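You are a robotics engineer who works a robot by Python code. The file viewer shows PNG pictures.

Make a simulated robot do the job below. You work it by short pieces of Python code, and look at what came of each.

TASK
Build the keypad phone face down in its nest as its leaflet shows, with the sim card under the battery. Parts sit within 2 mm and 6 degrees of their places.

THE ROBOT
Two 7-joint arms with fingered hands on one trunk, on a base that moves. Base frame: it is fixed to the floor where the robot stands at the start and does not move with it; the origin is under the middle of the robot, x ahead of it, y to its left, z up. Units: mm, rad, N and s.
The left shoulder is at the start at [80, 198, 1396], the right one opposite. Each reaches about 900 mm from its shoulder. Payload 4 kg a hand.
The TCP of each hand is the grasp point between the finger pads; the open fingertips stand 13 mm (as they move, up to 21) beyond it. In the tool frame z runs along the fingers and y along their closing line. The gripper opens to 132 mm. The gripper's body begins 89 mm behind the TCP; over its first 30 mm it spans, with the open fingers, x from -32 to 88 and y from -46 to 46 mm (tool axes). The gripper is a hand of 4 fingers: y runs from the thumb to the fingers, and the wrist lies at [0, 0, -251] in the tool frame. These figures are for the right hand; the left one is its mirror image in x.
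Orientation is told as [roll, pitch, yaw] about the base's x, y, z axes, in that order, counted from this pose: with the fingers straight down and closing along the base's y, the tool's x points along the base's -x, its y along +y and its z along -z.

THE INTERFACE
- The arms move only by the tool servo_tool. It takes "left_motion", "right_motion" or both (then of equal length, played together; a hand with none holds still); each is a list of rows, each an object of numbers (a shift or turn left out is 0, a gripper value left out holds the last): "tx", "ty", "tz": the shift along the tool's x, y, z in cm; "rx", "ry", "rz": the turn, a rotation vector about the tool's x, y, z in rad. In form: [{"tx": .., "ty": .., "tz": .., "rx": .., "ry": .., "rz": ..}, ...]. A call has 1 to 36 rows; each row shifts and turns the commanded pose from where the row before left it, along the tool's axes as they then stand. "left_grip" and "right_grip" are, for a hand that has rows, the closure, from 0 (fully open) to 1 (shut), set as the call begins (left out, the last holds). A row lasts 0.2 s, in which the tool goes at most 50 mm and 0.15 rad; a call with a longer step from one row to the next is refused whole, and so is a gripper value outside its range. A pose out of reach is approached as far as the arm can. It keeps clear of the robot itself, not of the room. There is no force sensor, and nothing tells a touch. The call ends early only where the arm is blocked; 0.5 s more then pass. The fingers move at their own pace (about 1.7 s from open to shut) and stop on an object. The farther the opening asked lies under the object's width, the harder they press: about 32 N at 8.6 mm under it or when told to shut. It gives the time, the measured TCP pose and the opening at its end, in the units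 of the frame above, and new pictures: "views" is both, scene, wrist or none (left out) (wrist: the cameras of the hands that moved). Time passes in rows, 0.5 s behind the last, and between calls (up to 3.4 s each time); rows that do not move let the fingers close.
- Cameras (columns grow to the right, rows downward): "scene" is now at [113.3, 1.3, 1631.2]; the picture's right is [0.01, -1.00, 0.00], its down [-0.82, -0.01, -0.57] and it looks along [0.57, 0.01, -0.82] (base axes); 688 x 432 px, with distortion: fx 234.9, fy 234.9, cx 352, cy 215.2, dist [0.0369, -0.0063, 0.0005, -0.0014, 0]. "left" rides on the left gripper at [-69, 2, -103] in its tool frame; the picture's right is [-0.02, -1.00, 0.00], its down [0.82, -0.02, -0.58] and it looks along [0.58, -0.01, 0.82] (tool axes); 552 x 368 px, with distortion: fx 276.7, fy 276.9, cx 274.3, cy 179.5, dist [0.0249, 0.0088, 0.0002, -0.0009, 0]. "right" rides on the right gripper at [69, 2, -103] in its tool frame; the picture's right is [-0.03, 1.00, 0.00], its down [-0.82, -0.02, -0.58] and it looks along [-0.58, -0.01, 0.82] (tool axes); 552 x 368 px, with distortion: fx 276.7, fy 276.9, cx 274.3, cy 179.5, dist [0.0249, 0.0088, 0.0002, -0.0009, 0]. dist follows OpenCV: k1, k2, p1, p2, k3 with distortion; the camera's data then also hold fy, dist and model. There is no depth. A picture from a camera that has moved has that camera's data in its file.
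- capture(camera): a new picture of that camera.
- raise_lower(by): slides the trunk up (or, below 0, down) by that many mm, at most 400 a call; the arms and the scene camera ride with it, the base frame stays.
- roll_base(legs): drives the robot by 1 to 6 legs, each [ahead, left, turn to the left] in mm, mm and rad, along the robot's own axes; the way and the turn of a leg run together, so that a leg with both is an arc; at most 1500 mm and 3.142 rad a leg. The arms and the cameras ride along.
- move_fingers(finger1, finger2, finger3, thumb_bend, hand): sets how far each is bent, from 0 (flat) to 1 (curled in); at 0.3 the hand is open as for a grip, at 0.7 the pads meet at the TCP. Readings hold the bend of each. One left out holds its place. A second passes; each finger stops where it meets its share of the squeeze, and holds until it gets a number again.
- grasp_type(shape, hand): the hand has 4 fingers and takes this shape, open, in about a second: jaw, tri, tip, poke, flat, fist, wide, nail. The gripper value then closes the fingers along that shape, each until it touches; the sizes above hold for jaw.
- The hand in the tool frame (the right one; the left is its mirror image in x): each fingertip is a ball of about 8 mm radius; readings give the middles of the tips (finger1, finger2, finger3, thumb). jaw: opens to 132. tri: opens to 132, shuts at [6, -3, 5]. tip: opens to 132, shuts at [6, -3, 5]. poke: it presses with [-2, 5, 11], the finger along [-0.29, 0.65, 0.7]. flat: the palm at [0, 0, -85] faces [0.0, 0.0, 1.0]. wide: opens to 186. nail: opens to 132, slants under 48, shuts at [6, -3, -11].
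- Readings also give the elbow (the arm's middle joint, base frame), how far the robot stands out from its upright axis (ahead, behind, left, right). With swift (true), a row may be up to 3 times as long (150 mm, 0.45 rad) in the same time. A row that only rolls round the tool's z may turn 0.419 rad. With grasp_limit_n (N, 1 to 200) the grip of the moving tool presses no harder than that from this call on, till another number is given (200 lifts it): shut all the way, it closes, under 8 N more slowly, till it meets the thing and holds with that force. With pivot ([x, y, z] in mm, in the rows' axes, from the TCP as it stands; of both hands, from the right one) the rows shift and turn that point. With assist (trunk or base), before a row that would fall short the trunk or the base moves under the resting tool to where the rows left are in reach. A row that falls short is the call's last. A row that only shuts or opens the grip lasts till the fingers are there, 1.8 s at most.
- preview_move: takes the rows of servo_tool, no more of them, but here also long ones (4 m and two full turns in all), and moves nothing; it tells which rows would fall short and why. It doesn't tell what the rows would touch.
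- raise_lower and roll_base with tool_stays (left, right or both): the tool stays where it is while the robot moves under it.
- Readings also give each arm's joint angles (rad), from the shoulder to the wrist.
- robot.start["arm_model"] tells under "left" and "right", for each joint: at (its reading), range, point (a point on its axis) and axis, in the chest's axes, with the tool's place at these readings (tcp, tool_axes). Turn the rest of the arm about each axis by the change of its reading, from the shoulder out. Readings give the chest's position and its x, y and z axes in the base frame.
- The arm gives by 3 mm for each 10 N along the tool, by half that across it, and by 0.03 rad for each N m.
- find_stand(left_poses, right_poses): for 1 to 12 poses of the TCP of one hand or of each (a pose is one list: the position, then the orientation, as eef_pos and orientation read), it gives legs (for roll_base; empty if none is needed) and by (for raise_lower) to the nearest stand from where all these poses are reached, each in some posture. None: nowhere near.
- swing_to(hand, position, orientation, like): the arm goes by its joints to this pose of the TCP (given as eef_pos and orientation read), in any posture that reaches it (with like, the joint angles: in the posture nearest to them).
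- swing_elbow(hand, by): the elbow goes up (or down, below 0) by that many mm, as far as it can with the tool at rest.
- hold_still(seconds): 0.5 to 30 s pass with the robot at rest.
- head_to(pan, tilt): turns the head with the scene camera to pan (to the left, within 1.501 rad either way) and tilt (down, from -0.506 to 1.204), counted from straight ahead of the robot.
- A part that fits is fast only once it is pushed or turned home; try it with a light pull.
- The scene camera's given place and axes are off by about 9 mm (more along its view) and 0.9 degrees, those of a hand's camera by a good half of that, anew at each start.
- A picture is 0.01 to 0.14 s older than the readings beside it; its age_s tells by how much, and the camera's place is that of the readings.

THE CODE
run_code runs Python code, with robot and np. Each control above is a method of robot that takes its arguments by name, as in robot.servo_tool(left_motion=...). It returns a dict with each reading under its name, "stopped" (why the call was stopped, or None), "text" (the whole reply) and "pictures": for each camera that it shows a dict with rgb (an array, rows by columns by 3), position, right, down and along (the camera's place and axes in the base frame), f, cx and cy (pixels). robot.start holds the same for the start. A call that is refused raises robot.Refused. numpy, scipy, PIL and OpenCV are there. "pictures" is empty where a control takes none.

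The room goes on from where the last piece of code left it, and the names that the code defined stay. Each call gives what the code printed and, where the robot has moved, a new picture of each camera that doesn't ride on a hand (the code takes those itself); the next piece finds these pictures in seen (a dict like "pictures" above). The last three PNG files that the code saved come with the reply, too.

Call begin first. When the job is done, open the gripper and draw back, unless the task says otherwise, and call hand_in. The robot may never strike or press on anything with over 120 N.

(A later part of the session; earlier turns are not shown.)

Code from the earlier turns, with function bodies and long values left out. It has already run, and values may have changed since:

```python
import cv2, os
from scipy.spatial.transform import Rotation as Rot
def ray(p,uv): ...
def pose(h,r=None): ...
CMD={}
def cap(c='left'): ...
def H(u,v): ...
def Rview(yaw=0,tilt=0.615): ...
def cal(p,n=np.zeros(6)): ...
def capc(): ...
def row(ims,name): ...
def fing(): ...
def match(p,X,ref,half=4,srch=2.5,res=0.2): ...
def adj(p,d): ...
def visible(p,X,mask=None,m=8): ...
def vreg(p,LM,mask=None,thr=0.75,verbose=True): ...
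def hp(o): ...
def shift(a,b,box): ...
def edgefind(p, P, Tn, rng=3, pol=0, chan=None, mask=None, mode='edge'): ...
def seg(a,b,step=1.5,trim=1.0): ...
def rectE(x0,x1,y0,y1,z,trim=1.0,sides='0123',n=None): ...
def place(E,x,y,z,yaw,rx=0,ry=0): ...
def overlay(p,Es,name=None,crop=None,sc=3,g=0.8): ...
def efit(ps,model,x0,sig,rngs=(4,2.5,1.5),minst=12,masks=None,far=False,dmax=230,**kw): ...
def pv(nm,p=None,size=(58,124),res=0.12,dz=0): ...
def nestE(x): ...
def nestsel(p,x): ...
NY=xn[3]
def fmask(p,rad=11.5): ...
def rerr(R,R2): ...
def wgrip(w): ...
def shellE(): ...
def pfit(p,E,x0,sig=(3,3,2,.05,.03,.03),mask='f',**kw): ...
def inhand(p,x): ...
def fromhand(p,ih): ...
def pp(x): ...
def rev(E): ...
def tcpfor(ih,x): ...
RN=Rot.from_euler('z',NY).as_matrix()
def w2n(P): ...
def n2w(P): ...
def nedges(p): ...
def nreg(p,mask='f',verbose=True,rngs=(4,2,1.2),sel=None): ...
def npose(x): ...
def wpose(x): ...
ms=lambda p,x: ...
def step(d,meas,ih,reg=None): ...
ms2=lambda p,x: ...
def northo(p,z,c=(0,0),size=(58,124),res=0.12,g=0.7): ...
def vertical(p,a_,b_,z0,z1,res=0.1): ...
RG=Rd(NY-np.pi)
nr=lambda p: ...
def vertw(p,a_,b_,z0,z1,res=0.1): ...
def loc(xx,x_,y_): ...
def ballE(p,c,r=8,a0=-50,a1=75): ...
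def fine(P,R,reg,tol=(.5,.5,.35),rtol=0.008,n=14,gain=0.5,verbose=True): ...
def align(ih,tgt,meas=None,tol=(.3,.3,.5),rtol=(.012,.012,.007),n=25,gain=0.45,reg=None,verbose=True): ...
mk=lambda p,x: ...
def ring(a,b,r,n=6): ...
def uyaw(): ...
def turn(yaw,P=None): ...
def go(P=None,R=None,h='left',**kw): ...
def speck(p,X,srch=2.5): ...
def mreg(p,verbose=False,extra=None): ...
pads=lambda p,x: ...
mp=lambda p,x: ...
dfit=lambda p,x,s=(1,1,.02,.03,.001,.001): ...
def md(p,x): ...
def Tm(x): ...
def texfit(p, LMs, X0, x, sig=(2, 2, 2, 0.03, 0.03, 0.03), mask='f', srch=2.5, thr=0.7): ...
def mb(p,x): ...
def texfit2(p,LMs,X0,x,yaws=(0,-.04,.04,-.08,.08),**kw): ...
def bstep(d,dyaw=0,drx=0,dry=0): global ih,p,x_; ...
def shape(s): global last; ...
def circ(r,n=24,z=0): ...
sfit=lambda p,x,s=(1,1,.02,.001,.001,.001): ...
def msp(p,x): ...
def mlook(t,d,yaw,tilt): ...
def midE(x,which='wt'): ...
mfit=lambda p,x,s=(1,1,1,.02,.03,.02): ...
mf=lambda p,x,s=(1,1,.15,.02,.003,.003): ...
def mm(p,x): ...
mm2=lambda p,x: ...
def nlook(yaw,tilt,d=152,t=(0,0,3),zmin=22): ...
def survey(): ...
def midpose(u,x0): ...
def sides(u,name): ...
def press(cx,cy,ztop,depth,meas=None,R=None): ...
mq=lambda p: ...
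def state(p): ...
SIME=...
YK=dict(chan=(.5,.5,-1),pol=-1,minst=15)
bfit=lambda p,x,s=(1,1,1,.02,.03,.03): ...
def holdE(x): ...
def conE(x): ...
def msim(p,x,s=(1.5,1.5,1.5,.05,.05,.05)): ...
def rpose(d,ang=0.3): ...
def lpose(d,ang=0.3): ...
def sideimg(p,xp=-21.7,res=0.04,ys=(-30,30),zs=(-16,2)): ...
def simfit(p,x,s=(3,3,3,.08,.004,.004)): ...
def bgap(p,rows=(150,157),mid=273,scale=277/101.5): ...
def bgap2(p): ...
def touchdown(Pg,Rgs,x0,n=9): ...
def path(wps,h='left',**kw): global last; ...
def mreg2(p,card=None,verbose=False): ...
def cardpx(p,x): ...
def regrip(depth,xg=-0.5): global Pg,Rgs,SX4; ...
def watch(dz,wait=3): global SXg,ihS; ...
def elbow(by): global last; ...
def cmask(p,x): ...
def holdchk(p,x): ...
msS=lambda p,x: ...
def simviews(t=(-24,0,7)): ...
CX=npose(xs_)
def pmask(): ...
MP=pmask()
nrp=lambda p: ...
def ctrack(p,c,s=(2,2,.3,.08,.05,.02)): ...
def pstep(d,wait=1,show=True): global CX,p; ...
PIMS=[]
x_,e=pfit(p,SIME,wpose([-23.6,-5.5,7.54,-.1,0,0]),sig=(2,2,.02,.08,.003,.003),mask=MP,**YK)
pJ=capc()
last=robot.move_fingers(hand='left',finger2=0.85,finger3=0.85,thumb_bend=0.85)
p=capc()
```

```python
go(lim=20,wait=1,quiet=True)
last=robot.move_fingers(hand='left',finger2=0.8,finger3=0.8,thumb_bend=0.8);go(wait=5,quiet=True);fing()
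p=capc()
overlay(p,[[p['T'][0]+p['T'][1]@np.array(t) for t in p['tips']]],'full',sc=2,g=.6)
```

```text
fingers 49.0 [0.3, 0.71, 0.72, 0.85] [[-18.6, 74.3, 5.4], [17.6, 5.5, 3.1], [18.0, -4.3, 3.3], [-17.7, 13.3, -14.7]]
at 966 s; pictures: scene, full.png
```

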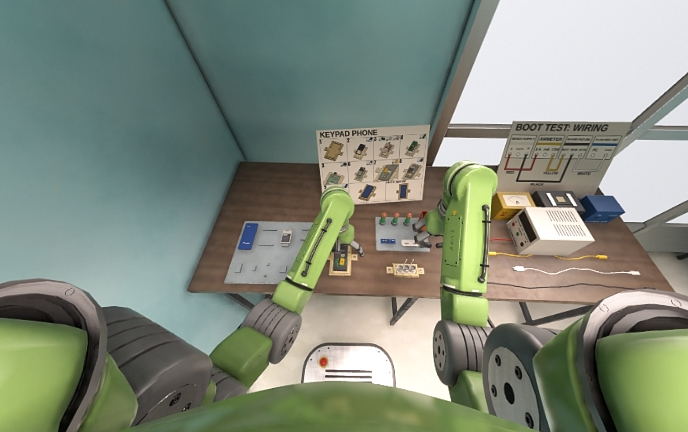

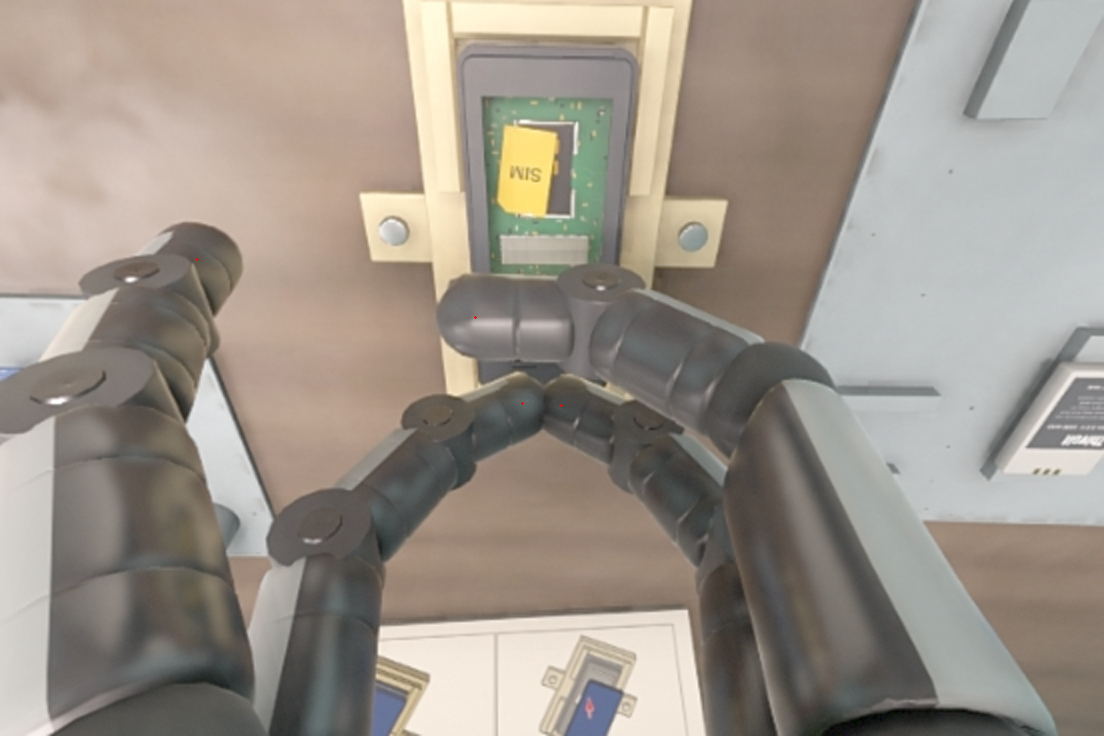

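```python
def toolpt(p,uv,xp):
    o,d=ray(p,uv);P,R=p['T'];o=R.T@(o-P);d=R.T@d;return o+d*(xp-o[0])/d[0]
print('knuckle',toolpt(p,H(133,272),-28.5),'tip',toolpt(p,H(205,262),-18.9))
print('thumb knuckle',toolpt(p,H(601,281),-28.5),'tip',toolpt(p,H(478,317),-18.9))
for b in (0.2,):
    last=robot.move_fingers(hand='left',finger1=b);go(wait=2,quiet=True);fing();p=capc()
overlay(p,[[p['T'][0]+p['T'][1]@np.array(t) for t in p['tips']]],'full',sc=2,g=.6)
```

```text
knuckle [-28.5   67.47 -20.99] tip [-18.9   71.51   3.36]
thumb knuckle [-28.5   -9.05 -20.14] tip [-18.9   12.52 -16.64]
fingers 58.2 [0.2, 0.71, 0.72, 0.83] [[-18.5, 83.8, -0.1], [17.6, 5.5, 3.1], [18.0, -4.3, 3.3], [-18.2, 14.1, -17.8]]
at 968 s; pictures: scene, full.png
```

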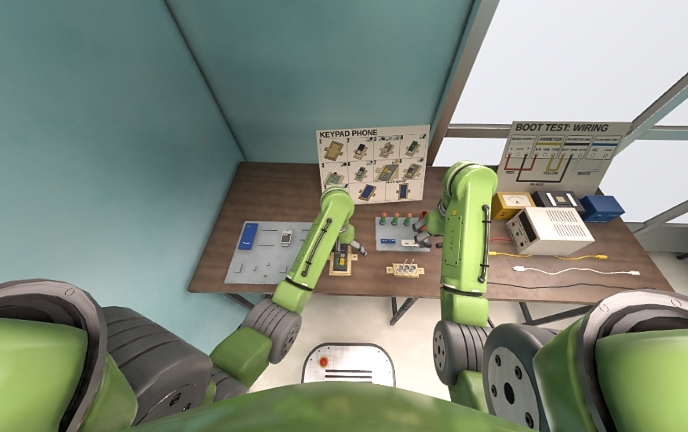

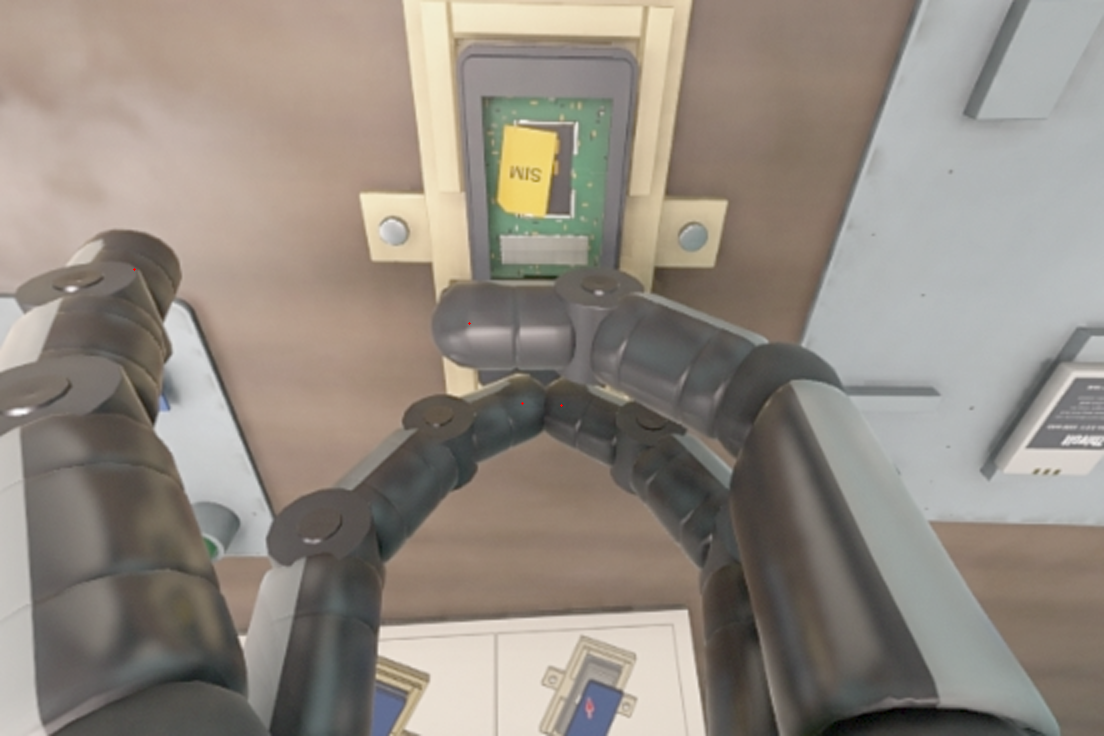

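```python
def mkmask(polys):
    m=np.full((368,552),255,np.uint8)
    for q_ in polys: cv2.fillPoly(m,[(np.array(q_)/2).astype(np.int32)],0)
    m[:3]=0;m[:,:3]=0;m[:,-3:]=0;m[-3:]=0;return m
MP=mkmask([[(0,330),(10,280),(70,250),(95,224),(150,224),(188,262),(186,300),(172,420),(262,660),(262,500),(400,395),(425,310),(450,274),(560,262),(645,268),(770,335),(845,375),(960,540),(1080,736),(0,736)]])
RF=Rot.from_rotvec([0.12,0,0]).as_matrix()@RG
print(RF.T@[0,0,-1])
BALL=np.array([-19.4,83.4,-1.5])
def tipn(p): return w2n(p['T'][0]+p['T'][1]@BALL)-[0,0,8]
def tcp4(t): return n2w(np.array(t,float)+[0,0,8])-RF@BALL
go(tcp4([-23,-3,45]),RF,step=25,wait=1,quiet=True)
go(tcp4([-23,-3,20]),RF,step=8,wait=2,quiet=True)
p=nreg(capc(),MP);print(tipn(p),w2n(p['T'][0]))
CX,e=ctrack(p,np.array([-23,-5.6,7.54,-.12,0,0]));print(pp(CX),e)
overlay(p,[p['nE'],place(SIME,*wpose(CX)),[p['T'][0]+p['T'][1]@BALL]],'full',sc=2,g=.6)
```

```text
[0.   0.12 0.99]
nreg 98 [ 0.44  0.73  1.24 -0.02  0.34  1.76] 0.09 sd [0.15 0.18 0.46]
[-23.6   -3.64  22.79] [-4.06 79.3  39.43]
xyz=[-22.5   -6.08   7.54] yaw,rx,ry(mrad)=[-107.82   -0.86    0.2 ] (26, 0.12)
at 971 s; pictures: scene, full.png
```

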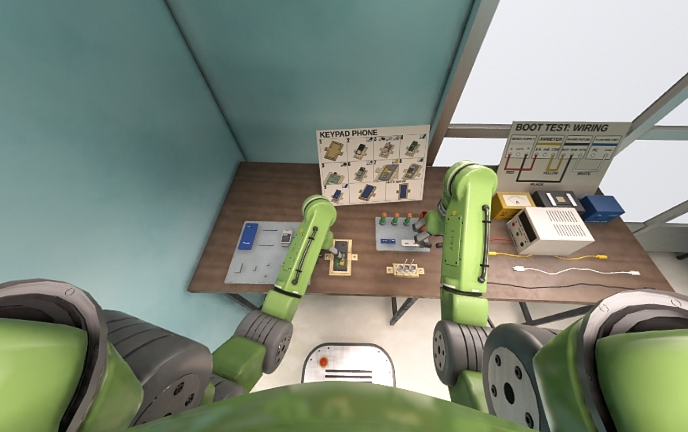

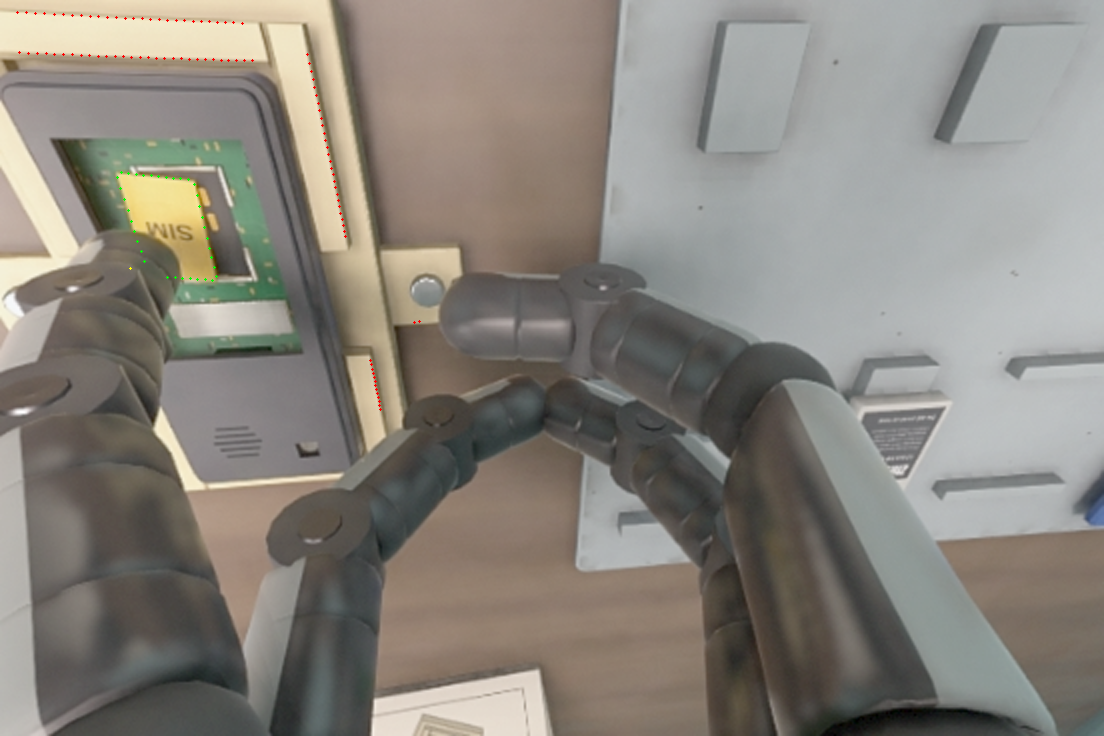

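```python
nrp=lambda p:nreg(p,MP,verbose=False)
def pstep(d,wait=1):
    global CX,p
    go(CMD['left'][0]+RN@np.array(d,float),wait=wait,step=1.0,quiet=True);p=nrp(capc());CX,e=ctrack(p,CX)
    print('cmd',w2n(CMD['left'][0]+CMD['left'][1]@BALL)-[0,0,8],'tip',tipn(p),'kin %.2f'%tipn(cal(p0_:=cap()))[2] if False else '', 'card',CX[:2],round(CX[3],3),e,last['left_fingertips'][0])
    PIMS.append(overlay(p,[place(SIME,*wpose(CX))],crop=(15,75,135,175),sc=4,g=.8))
go(CMD['left'][0]+RN@[1,0.4,-10],step=4,wait=2,quiet=True)
PIMS=[]
pstep([0,0,0]);t=tipn(p)
pstep([-22.6-t[0],-3.2-t[1],9.5-t[2]])
for i in range(4): pstep([0,0,-.7])
row(PIMS[-3:],'map2')
```

```text
cmd [-22.   -2.6  10. ] tip [-23.12  -2.53  11.12]  card [-22.85  -5.61] -0.12 (21, 0.04) [-18.5, 83.8, -0.1]
cmd [-21.48  -3.27   8.38] tip [-21.69  -2.87   9.51]  card [-22.77  -5.63] -0.122 (20, 0.04) [-18.5, 83.8, -0.1]
cmd [-21.48  -3.27   7.68] tip [-21.79  -3.12   9.03]  card [-22.76  -5.74] -0.119 (20, 0.07) [-18.5, 83.8, -0.1]
cmd [-21.48  -3.27   6.98] tip [-21.77  -2.9    8.05]  card [-22.83  -5.64] -0.117 (19, 0.07) [-18.5, 83.8, -0.1]
cmd [-21.48  -3.27   6.28] tip [-20.94  -3.26   7.55]  card [-22.18  -5.93] -0.12 (19, 0.07) [-18.9, 84.7, -0.1]
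cmd [-21.48  -3.27   5.58] tip [-21.95  -3.9    7.28]  card [-23.03  -6.36] -0.128 (18, 0.06) [-18.4, 83.3, 0.4]
at 978 s; pictures: scene, map2.png
```

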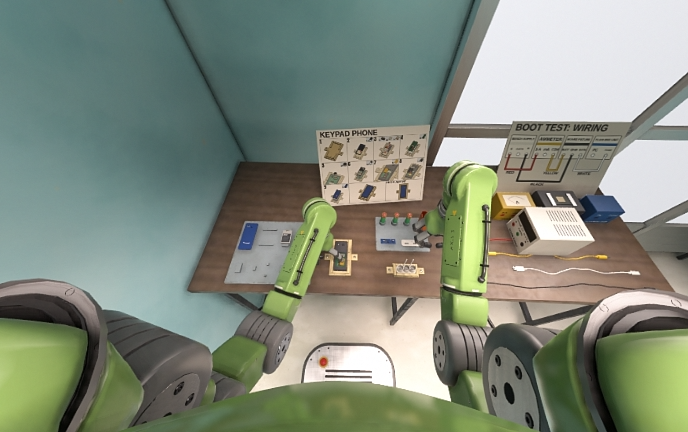

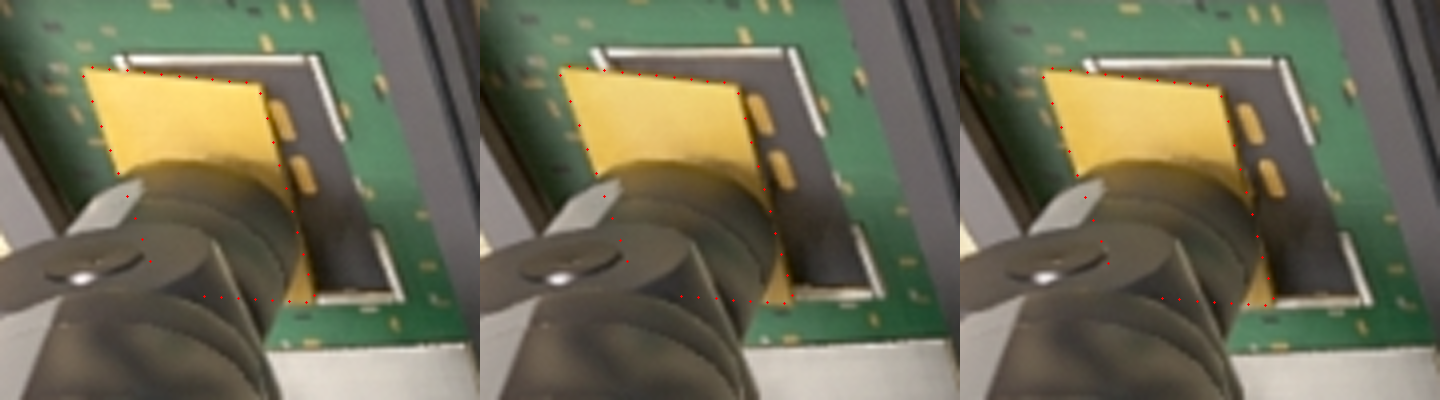

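```python
PIMS=[]
pstep([-1,0.7,0])
pstep([np.clip((-24.9-CX[0])*.8,-1,1),1.0,0])
pstep([np.clip((-24.9-CX[0])*.6,-1,1),1.0,0])
row(PIMS[-3:],'map2')
```

```text
cmd [-22.48  -2.57   5.58] tip [-23.42  -2.4    7.  ]  card [-23.85  -7.37] -0.107 (11, 0.1) [-18.3, 84.9, 1.8]
cmd [-23.32  -1.57   5.58] tip [-24.14  -2.14   7.33]  card [-24.66  -5.6 ] -0.035 (14, 0.11) [-17.2, 85.0, -1.0]
cmd [-23.47  -0.57   5.58] tip [-24.18  -1.22   6.43]  card [-24.87  -5.03] -0.06 (14, 0.04) [-17.2, 85.0, -1.0]
at 981 s; pictures: scene, map2.png
```

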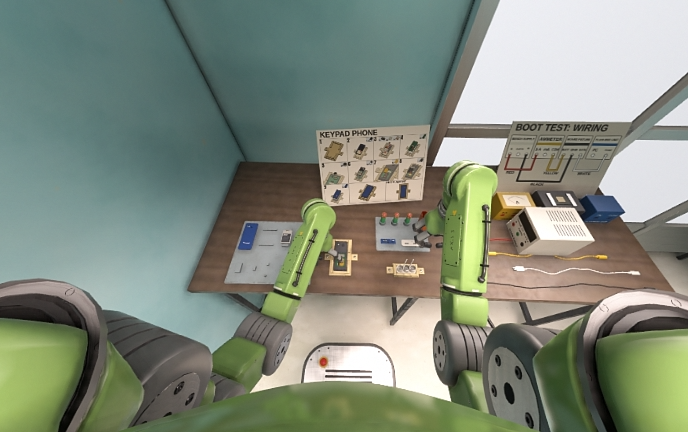

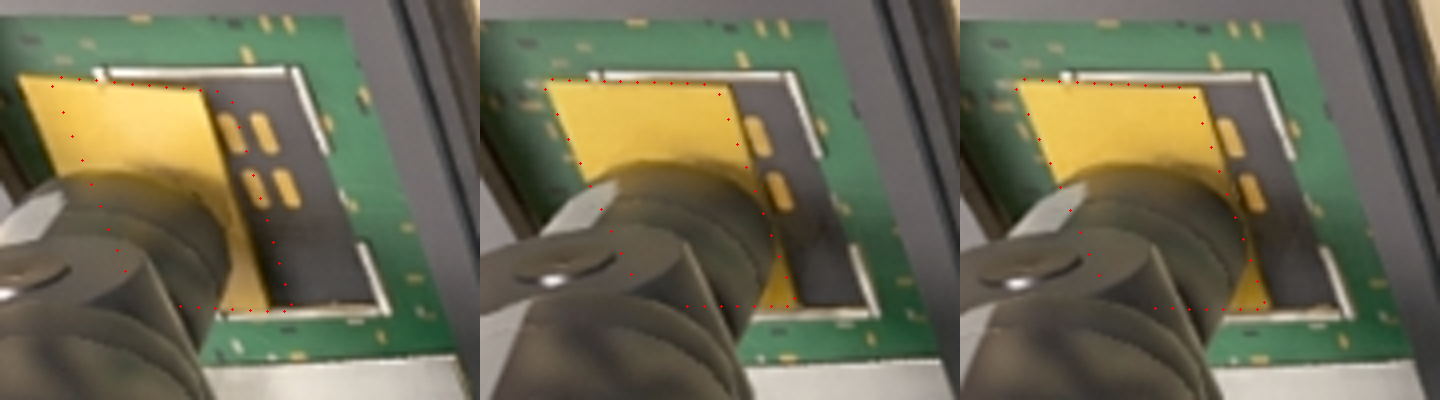

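```python
PIMS=[]
def ctrack(p,c):
    best=None
    for d in ([0,0],[0,1.5],[0,-1.5],[0,3]):
        for rx in (-.1,0):
            x0=wpose(np.r_[c[0]+d[0],c[1]+d[1],7.1 if rx else 6.6,c[3],rx,0]);x_,e=pfit(p,SIME,x0,sig=(2,2,.1,.08,.03,.005),mask=MP,rngs=(3,2,1.2),**YK)
            if best is None or e[0]-40*e[1]>best[1][0]-40*best[1][1]: best=(x_,e)
    return npose(best[0]),best[1]
for i in range(3): pstep([0.1,1.2,0]);print(pp(CX))
row(PIMS[-3:],'map2')
```

```text
cmd [-23.37   0.63   5.58] tip [-24.5   -0.12   6.41]  card [-24.87  -6.09] -0.082 (18, 0.04) [-18.2, 85.1, -0.3]
xyz=[-24.87  -6.09   7.1 ] yaw,rx,ry(mrad)=[ -82.09 -117.26   -0.06]
cmd [-23.27   1.83   5.58] tip [-25.77   1.64   5.82]  card [-25.1   -7.47] -0.017 (12, 0.04) [-18.2, 91.0, -2.9]
xyz=[-25.1   -7.47   6.6 ] yaw,rx,ry(mrad)=[-16.62  -2.93  -0.01]
cmd [-23.17   3.03   5.58] tip [-24.77   3.1    4.79]  card [-25.27  -7.66] -0.05 (10, 0.02) [-17.8, 92.3, -3.6]
xyz=[-25.27  -7.66   7.1 ] yaw,rx,ry(mrad)=[-49.84 -98.12  -0.01]
at 985 s; pictures: scene, map2.png
```

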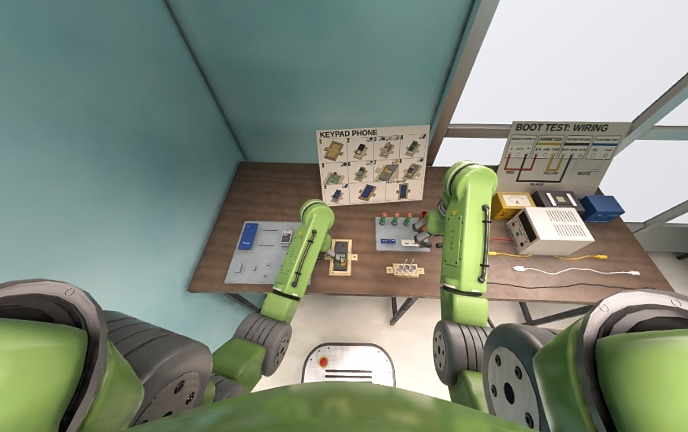

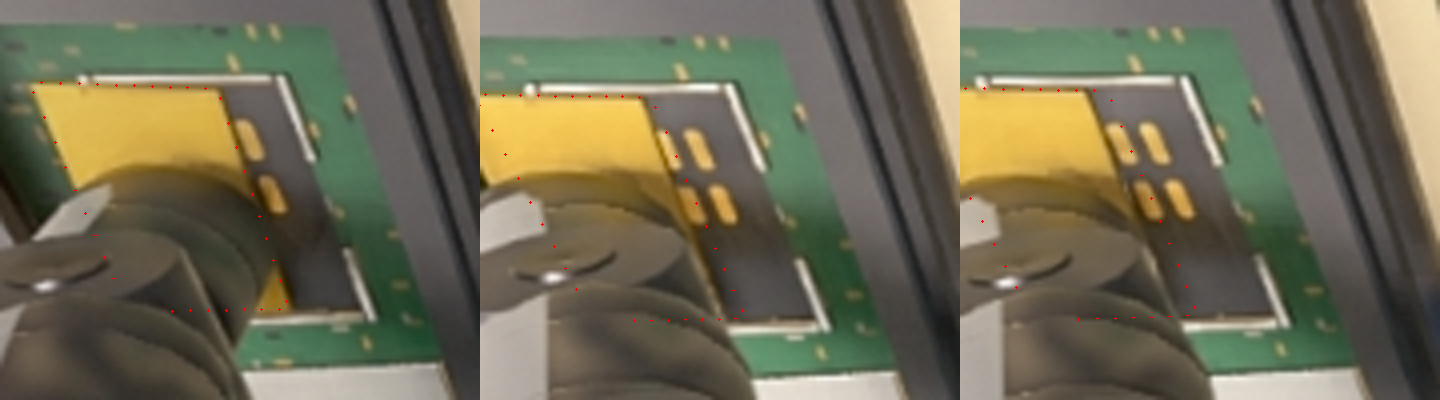

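```python
print(last['left_bend'],pose('left')[0]-CMD['left'][0])
PIMS=[]
for dz in (1,1,2):
    go(CMD['left'][0]+[0,0,dz],wait=1,quiet=True);p=nrp(capc());print(last['left_bend'],last['left_fingertips'][0],pose('left')[0]-CMD['left'][0],tipn(p));PIMS.append(overlay(p,[],crop=(0,75,135,175),sc=4,g=.8))
go(CMD['left'][0]+[8,-10,25],step=8,wait=1,quiet=True);p=nreg(capc(),MP);fing()
row(PIMS,'map2');overlay(p,[p['nE']],'full',sc=2,g=.7)
```

```text
[0.1, 0.71, 0.72, 0.83] [-2.4   0.48  0.55]
[0.1, 0.71, 0.72, 0.83] [-17.8, 92.3, -3.6] [-2.41  0.17  0.05] [-24.74   2.86   5.27]
[0.1, 0.71, 0.72, 0.82] [-17.8, 92.3, -3.6] [-1.29 -0.44 -0.65] [-25.03   2.92   7.73]
[0.1, 0.71, 0.72, 0.79] [-17.8, 92.3, -3.6] [0.51 0.52 0.35] [-24.14   3.08   8.72]
nreg 68 [ 0.11 -0.04 -0.7  -0.04  0.36  1.16] 0.04 sd [0.15 0.13 0.18]
fingers 69.7 [0.1, 0.71, 0.72, 0.79] [[-17.8, 92.3, -3.6], [17.6, 5.5, 3.1], [18.0, -4.3, 3.3], [-18.4, 8.1, -4.8]]
at 988 s; pictures: scene, map2.png, full.png
```

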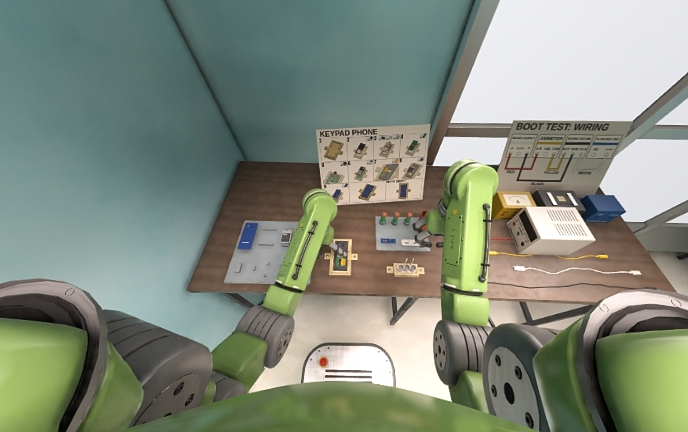

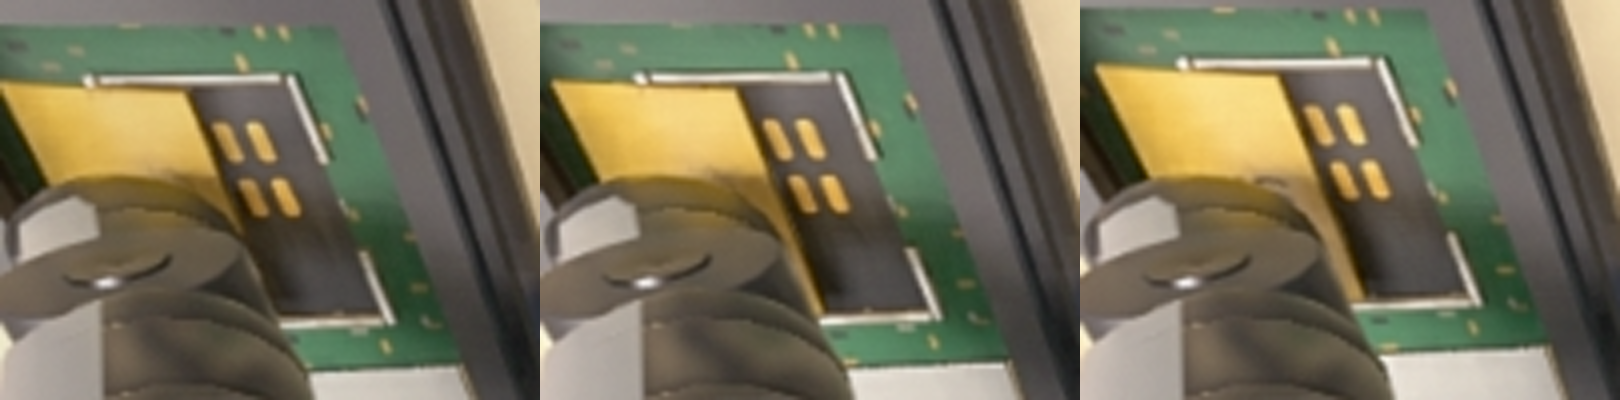

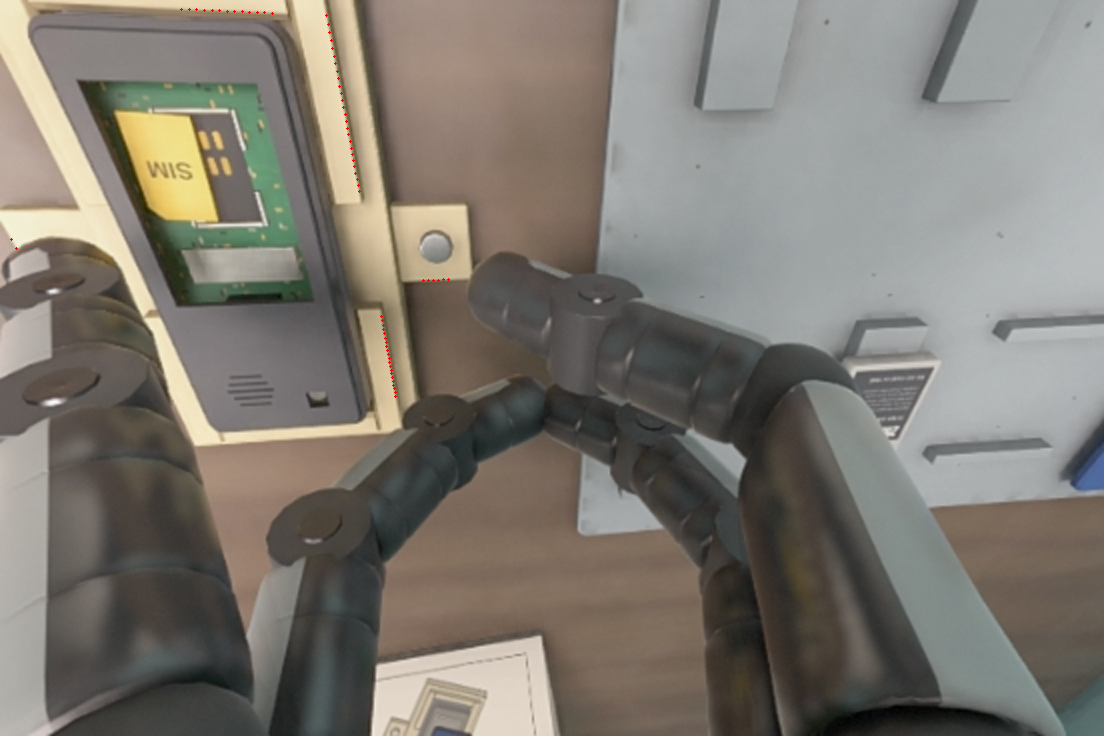

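```python
go(CMD['left'][0]+[0,0,15],quiet=True);shape('jaw');go(grip=0,lim=200,wait=3,quiet=True);fing()
MP=mkmask([[(0,360),(75,325),(72,268),(140,245),(165,218),(215,218),(250,255),(225,335),(226,366),(270,360),(292,400),(275,470),(315,736),(0,736)],[(1104,440),(1020,340),(1015,285),(950,262),(915,236),(870,236),(843,275),(868,345),(860,375),(815,375),(796,410),(812,480),(770,736),(1104,736)]])
RF=Rot.from_rotvec([0.06,0,0]).as_matrix()@Rview(NY-np.pi,-0.26);print(RF.T@[0,0,-1])
BALL=np.array([-19.2,73.5,3.7])
print([w2n(tcp4([-24,-5,7])+RF@(np.array(t)+[-.9,-.35,-1.4]))-[0,0,8] for t in last['left_fingertips']])
go(tcp4([-24,-5,50]),RF,step=25,wait=1,quiet=True)
go(tcp4([-24,-5,24]),RF,step=8,wait=2,quiet=True)
p=nreg(capc(),MP);print(tipn(p),w2n(p['T'][0]))
CX,e=ctrack(p,np.array([-24.7,-8.3,7.2,-.05,-.1,0]));print(pp(CX),e)
overlay(p,[p['nE'],place(SIME,*wpose(CX)),[p['T'][0]+p['T'][1]@BALL]],'full',sc=2,g=.6)
```

```text
jaw 131.3 [0.3, 0.3, 0.3, 0.3] [[-17.8, 73.6, 6.0], [18.4, 74.1, 4.8], [18.2, -74.0, 5.1], [-18.5, -73.5, 5.4]]
[-0.26  0.06  0.96]
[array([-23.29,  -4.71,   6.27]), array([11.39, -5.83, 16.68]), array([ 11.28, 142.02,  25.22]), array([-24.11, 142.11,  15.49])]
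nreg 100 [ 0.39 -0.73  0.59  0.02  0.29  2.12] 0.05 sd [0.11 0.1  0.17]
[-24.57  -5.14  23.54] [-6.84 67.65 44.67]
xyz=[-25.38 -10.05   7.1 ] yaw,rx,ry(mrad)=[-59.5  -35.27  -0.5 ] (29, 0.04)
at 993 s; pictures: scene, full.png
```

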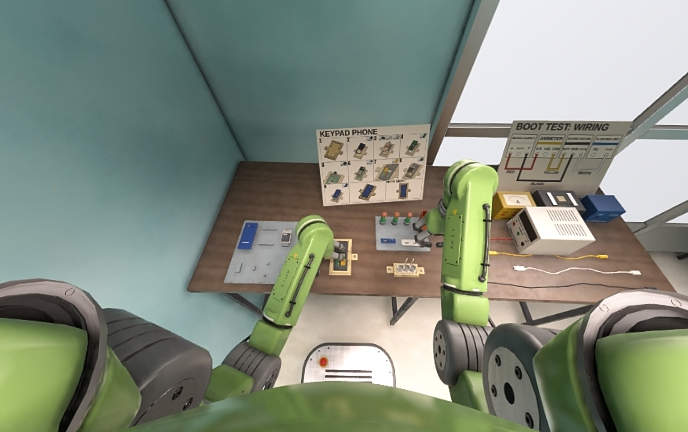

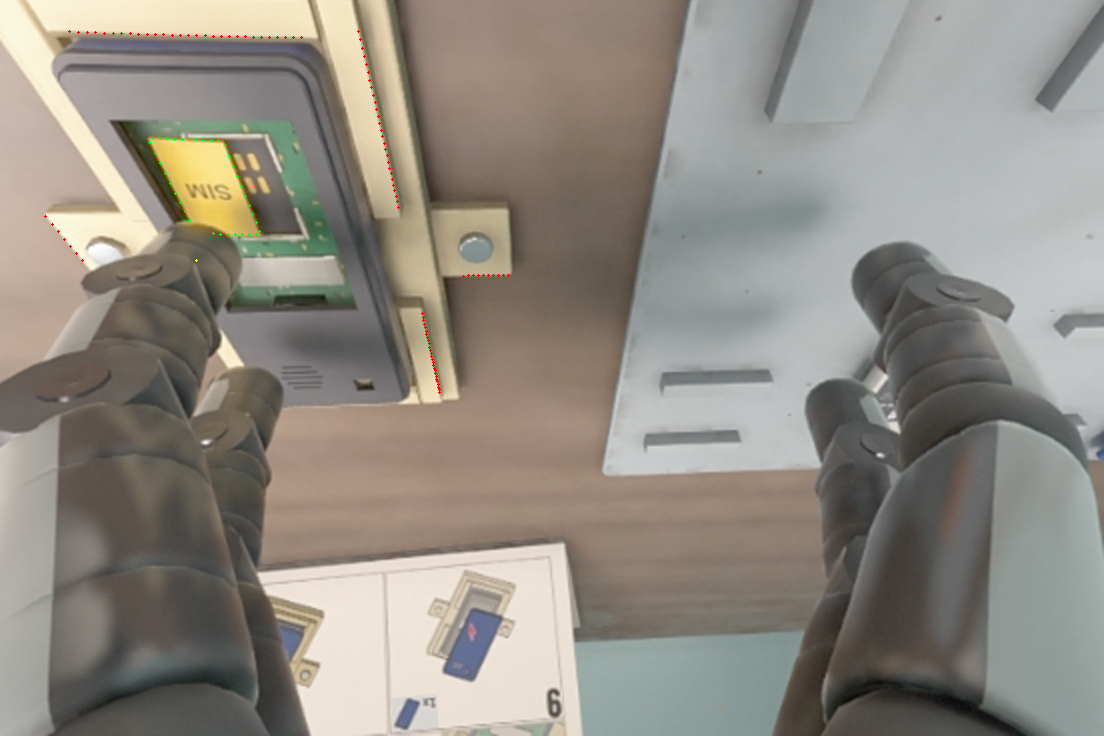

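```python
def pstep(d,wait=1):
    global CX,p
    go(CMD['left'][0]+RN@np.array(d,float),wait=wait,step=1.0,quiet=True);p=nrp(capc());CX,e=ctrack(p,CX)
    print('cmd',w2n(CMD['left'][0]+CMD['left'][1]@BALL)-[0,0,8],'tip',tipn(p),'card',CX[:3],np.round(CX[3:5],3),e,last['left_fingertips'][0])
    PIMS.append(overlay(p,[place(SIME,*wpose(CX))],crop=(50,75,170,165),sc=4,g=.8))
PIMS=[]
go(CMD['left'][0]+RN@[0,0,-11],step=4,wait=2,quiet=True)
pstep([0,0,0]);t=tipn(p)
pstep([-24.5-t[0],-5.2-t[1],9.8-t[2]])
for i in range(7):
    pstep([0,0,-.6])
    if tipn(p)[2]<7.3: break
row(PIMS[-3:],'map2')
```

```text
cmd [-24.  -5.  13.] tip [-24.23  -3.78  12.42] card [-25.39 -10.12   7.1 ] [-0.06 -0.03] (23, 0.07) [-17.8, 73.6, 6.0]
cmd [-24.27  -6.42  10.38] tip [-25.41  -5.12  10.22] card [-25.1  -10.48   6.61] [-0.07 -0.03] (21, 0.06) [-17.8, 73.6, 6.0]
cmd [-24.27  -6.42   9.78] tip [-25.56  -5.36   9.67] card [-25.13 -10.51   6.61] [-0.07 -0.03] (20, 0.07) [-17.8, 73.6, 6.0]
cmd [-24.27  -6.42   9.18] tip [-25.66  -5.64   9.05] card [-25.12 -10.53   6.61] [-0.07 -0.03] (20, 0.06) [-17.8, 73.6, 6.0]
cmd [-24.27  -6.42   8.58] tip [-25.82  -5.97   7.67] card [-25.2  -10.61   6.61] [-0.07 -0.04] (19, 0.04) [-17.8, 73.6, 6.0]
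cmd [-24.27  -6.42   7.98] tip [-24.99  -6.27   7.41] card [-24.5  -10.98   6.61] [-0.06 -0.02] (19, 0.05) [-17.8, 73.6, 6.0]
cmd [-24.27  -6.42   7.38] tip [-26.03  -5.61   7.23] card [-25.66 -10.54   7.1 ] [-0.07 -0.03] (18, 0.03) [-17.8, 73.6, 6.0]
at 999 s; pictures: scene, map2.png
```

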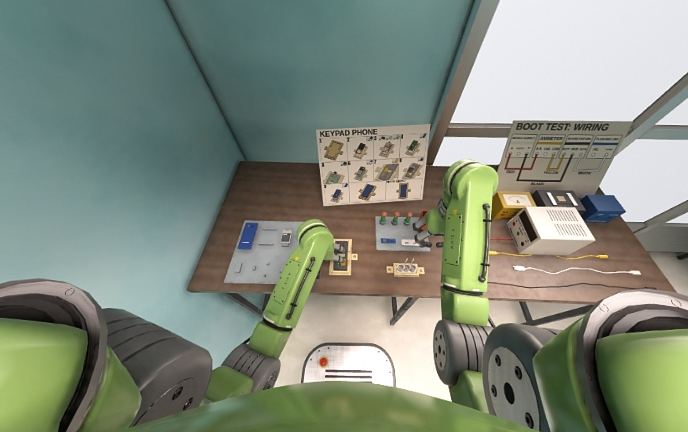

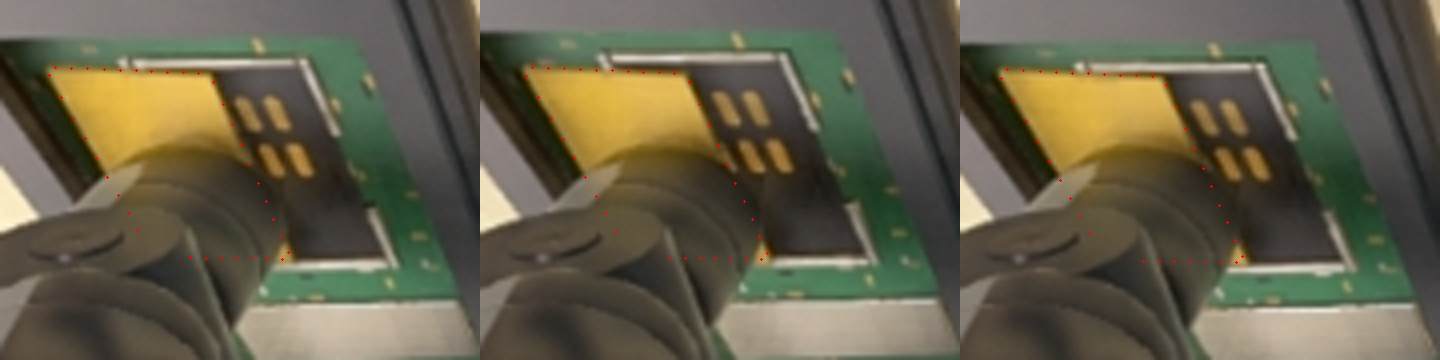

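```python
PIMS=[]
pstep([0.6,1.5,-0.3]);pstep([0.4,1.5,0]);pstep([0,1.5,0])
row(PIMS[-3:],'map2')
```

```text
cmd [-23.67  -4.92   7.08] tip [-25.56  -4.24   6.9 ] card [-25.44  -9.59   7.09] [-0.07 -0.03] (19, 0.05) [-17.8, 74.5, 4.5]
cmd [-23.27  -3.42   7.08] tip [-25.44  -3.25   7.14] card [-25.17  -7.28   7.11] [-0.06 -0.07] (20, 0.04) [-18.0, 73.9, 5.1]
cmd [-23.27  -1.92   7.08] tip [-24.64  -2.12   7.09] card [-24.88  -7.15   7.1 ] [-0.06 -0.12] (18, 0.04) [-18.0, 73.9, 5.1]
at 1002 s; pictures: scene, map2.png
```

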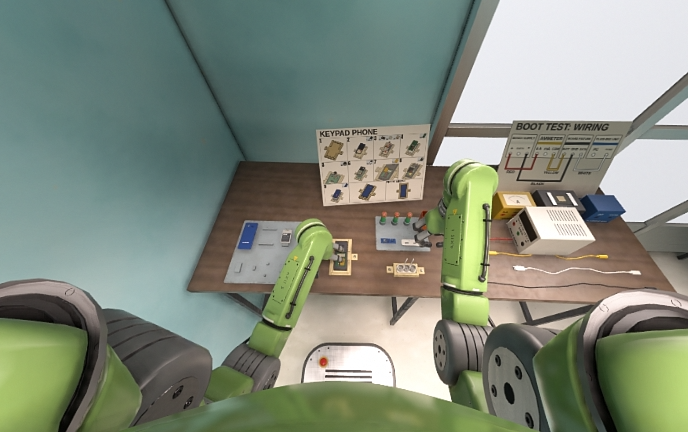

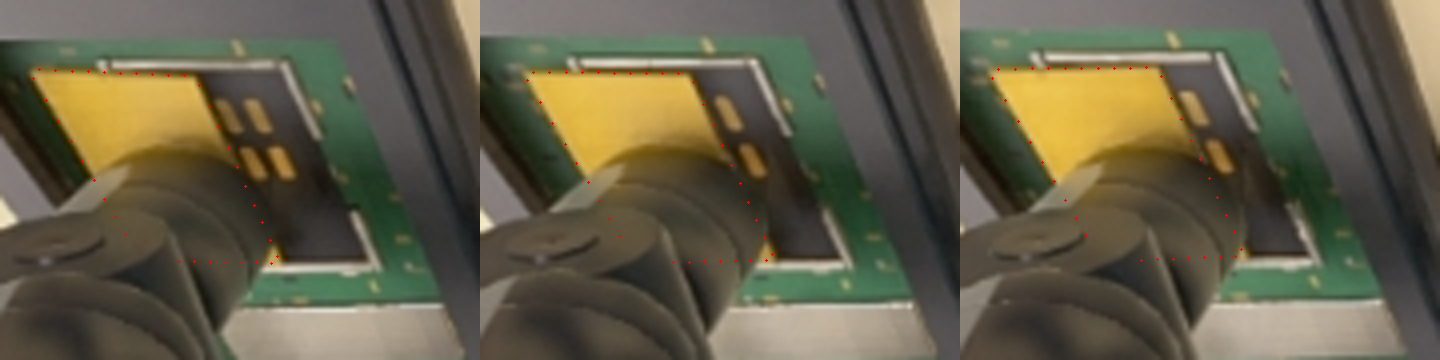

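```python
PIMS=[]
pstep([-0.2,1.5,-0.4]);pstep([0,1.5,0]);pstep([0,1.5,0])
row(PIMS[-3:],'map2')
```

```text
cmd [-23.47  -0.42   6.68] tip [-24.71  -0.7    7.07] card [-24.88  -6.21   7.1 ] [-0.06 -0.11] (19, 0.03) [-18.3, 73.4, 6.1]
cmd [-23.47   1.08   6.68] tip [-24.08   1.27   6.94] card [-24.35  -6.22   7.1 ] [-0.06 -0.12] (19, 0.05) [-17.9, 74.0, 5.9]
cmd [-23.47   2.58   6.68] tip [-24.15   1.94   7.36] card [-24.55  -6.01   7.1 ] [-0.05 -0.12] (20, 0.04) [-17.7, 73.8, 5.3]
at 1005 s; pictures: scene, map2.png
```

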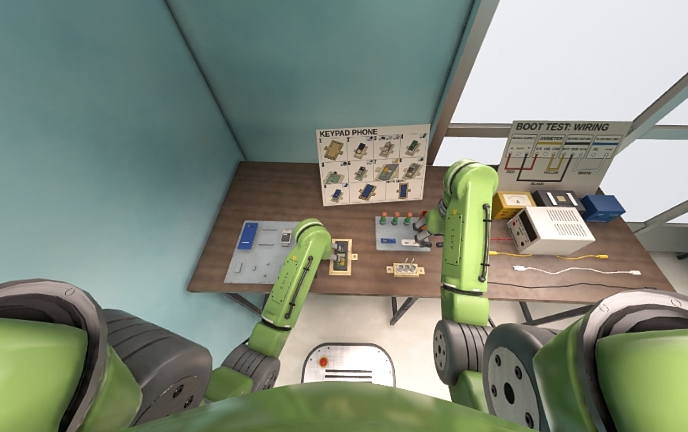

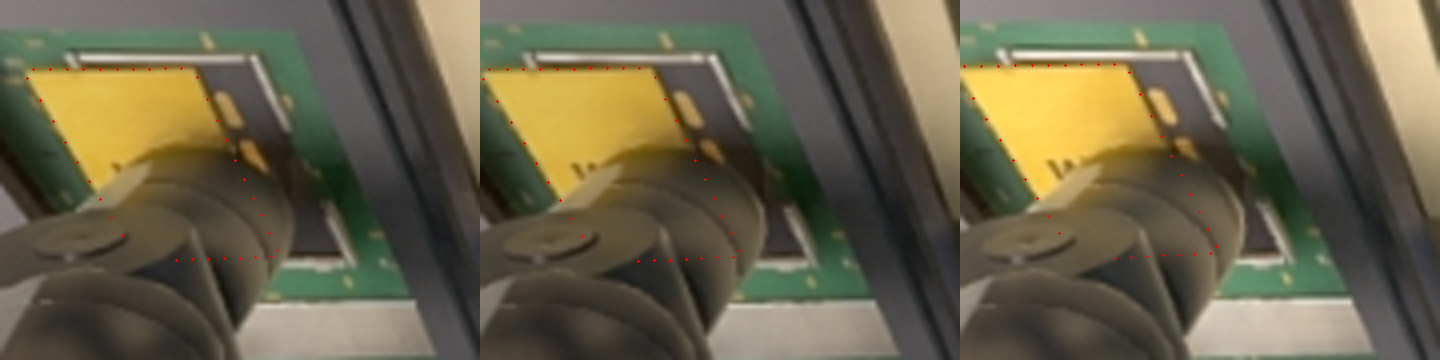

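```python
PIMS=[]
pstep([0,0,2.2]);pstep([0,-5.2,0]);pstep([0,0,-1.6]);pstep([0,0,-1.0]);pstep([0,0,-0.5])
pstep([0,1.5,0]);pstep([0,1.5,0])
row(PIMS[-3:],'map2')
```

```text
cmd [-23.47   2.58   8.88] tip [-24.62   3.15   8.62] card [-24.36  -6.28   7.11] [-0.06 -0.12] (20, 0.04) [-17.7, 73.8, 5.3]
cmd [-23.47  -2.62   8.88] tip [-24.99  -3.78  10.02] card [-24.33  -6.08   7.13] [-0.04 -0.11] (25, 0.08) [-17.7, 73.8, 5.3]
cmd [-23.47  -2.62   7.28] tip [-25.09  -3.27   7.53] card [-24.27  -6.41   7.1 ] [-0.05 -0.07] (20, 0.07) [-17.7, 73.8, 5.3]
cmd [-23.47  -2.62   6.28] tip [-25.13  -3.69   6.99] card [-24.36  -7.27   7.1 ] [-0.06 -0.05] (20, 0.09) [-17.7, 73.8, 5.3]
cmd [-23.47  -2.62   5.78] tip [-25.2   -3.56   7.13] card [-24.41  -7.44   7.1 ] [-0.06 -0.05] (19, 0.07) [-18.6, 74.7, 4.7]
cmd [-23.47  -1.12   5.78] tip [-25.38  -2.92   6.97] card [-24.32  -6.87   6.62] [-0.05 -0.04] (21, 0.06) [-18.0, 74.7, 5.3]
cmd [-23.47   0.38   5.78] tip [-24.46  -0.83   7.03] card [-24.42  -5.18   7.1 ] [-0.04 -0.11] (18, 0.05) [-18.0, 74.7, 5.3]
at 1012 s; pictures: scene, map2.png
```

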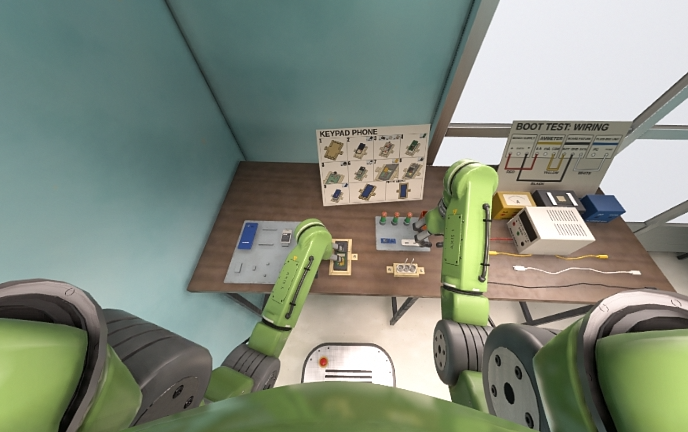

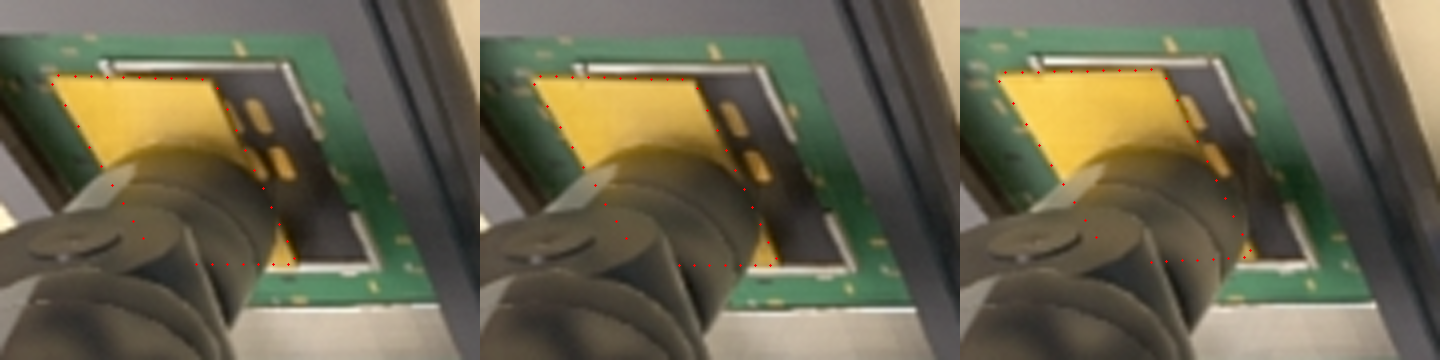

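```python
PIMS=[]
for i in range(4):
    pstep([np.clip((-24.3-CX[0])*.5,-.4,.4),1.4,0])
    if CX[1]>-0.6: break
row(PIMS[-4:],'map2')
```

```text
cmd [-23.41   1.78   5.78] tip [-24.99   0.58   6.57] card [-24.5   -6.     7.11] [-0.03 -0.11] (17, 0.04) [-17.9, 73.3, 6.3]
cmd [-23.31   3.18   5.78] tip [-25.3    2.21   6.59] card [-24.5   -5.74   7.1 ] [-0.   -0.11] (17, 0.09) [-17.6, 75.1, 5.2]
cmd [-23.21   4.58   5.78] tip [-24.77   3.43   6.64] card [-24.32  -5.45   7.11] [ 0.01 -0.11] (18, 0.1) [-17.6, 75.1, 5.2]
cmd [-23.2    5.98   5.78] tip [-25.01   5.62   6.45] card [-24.38  -5.48   7.1 ] [ 0.01 -0.11] (19, 0.07) [-17.6, 75.1, 5.2]
at 1018 s; pictures: scene, map2.png
```

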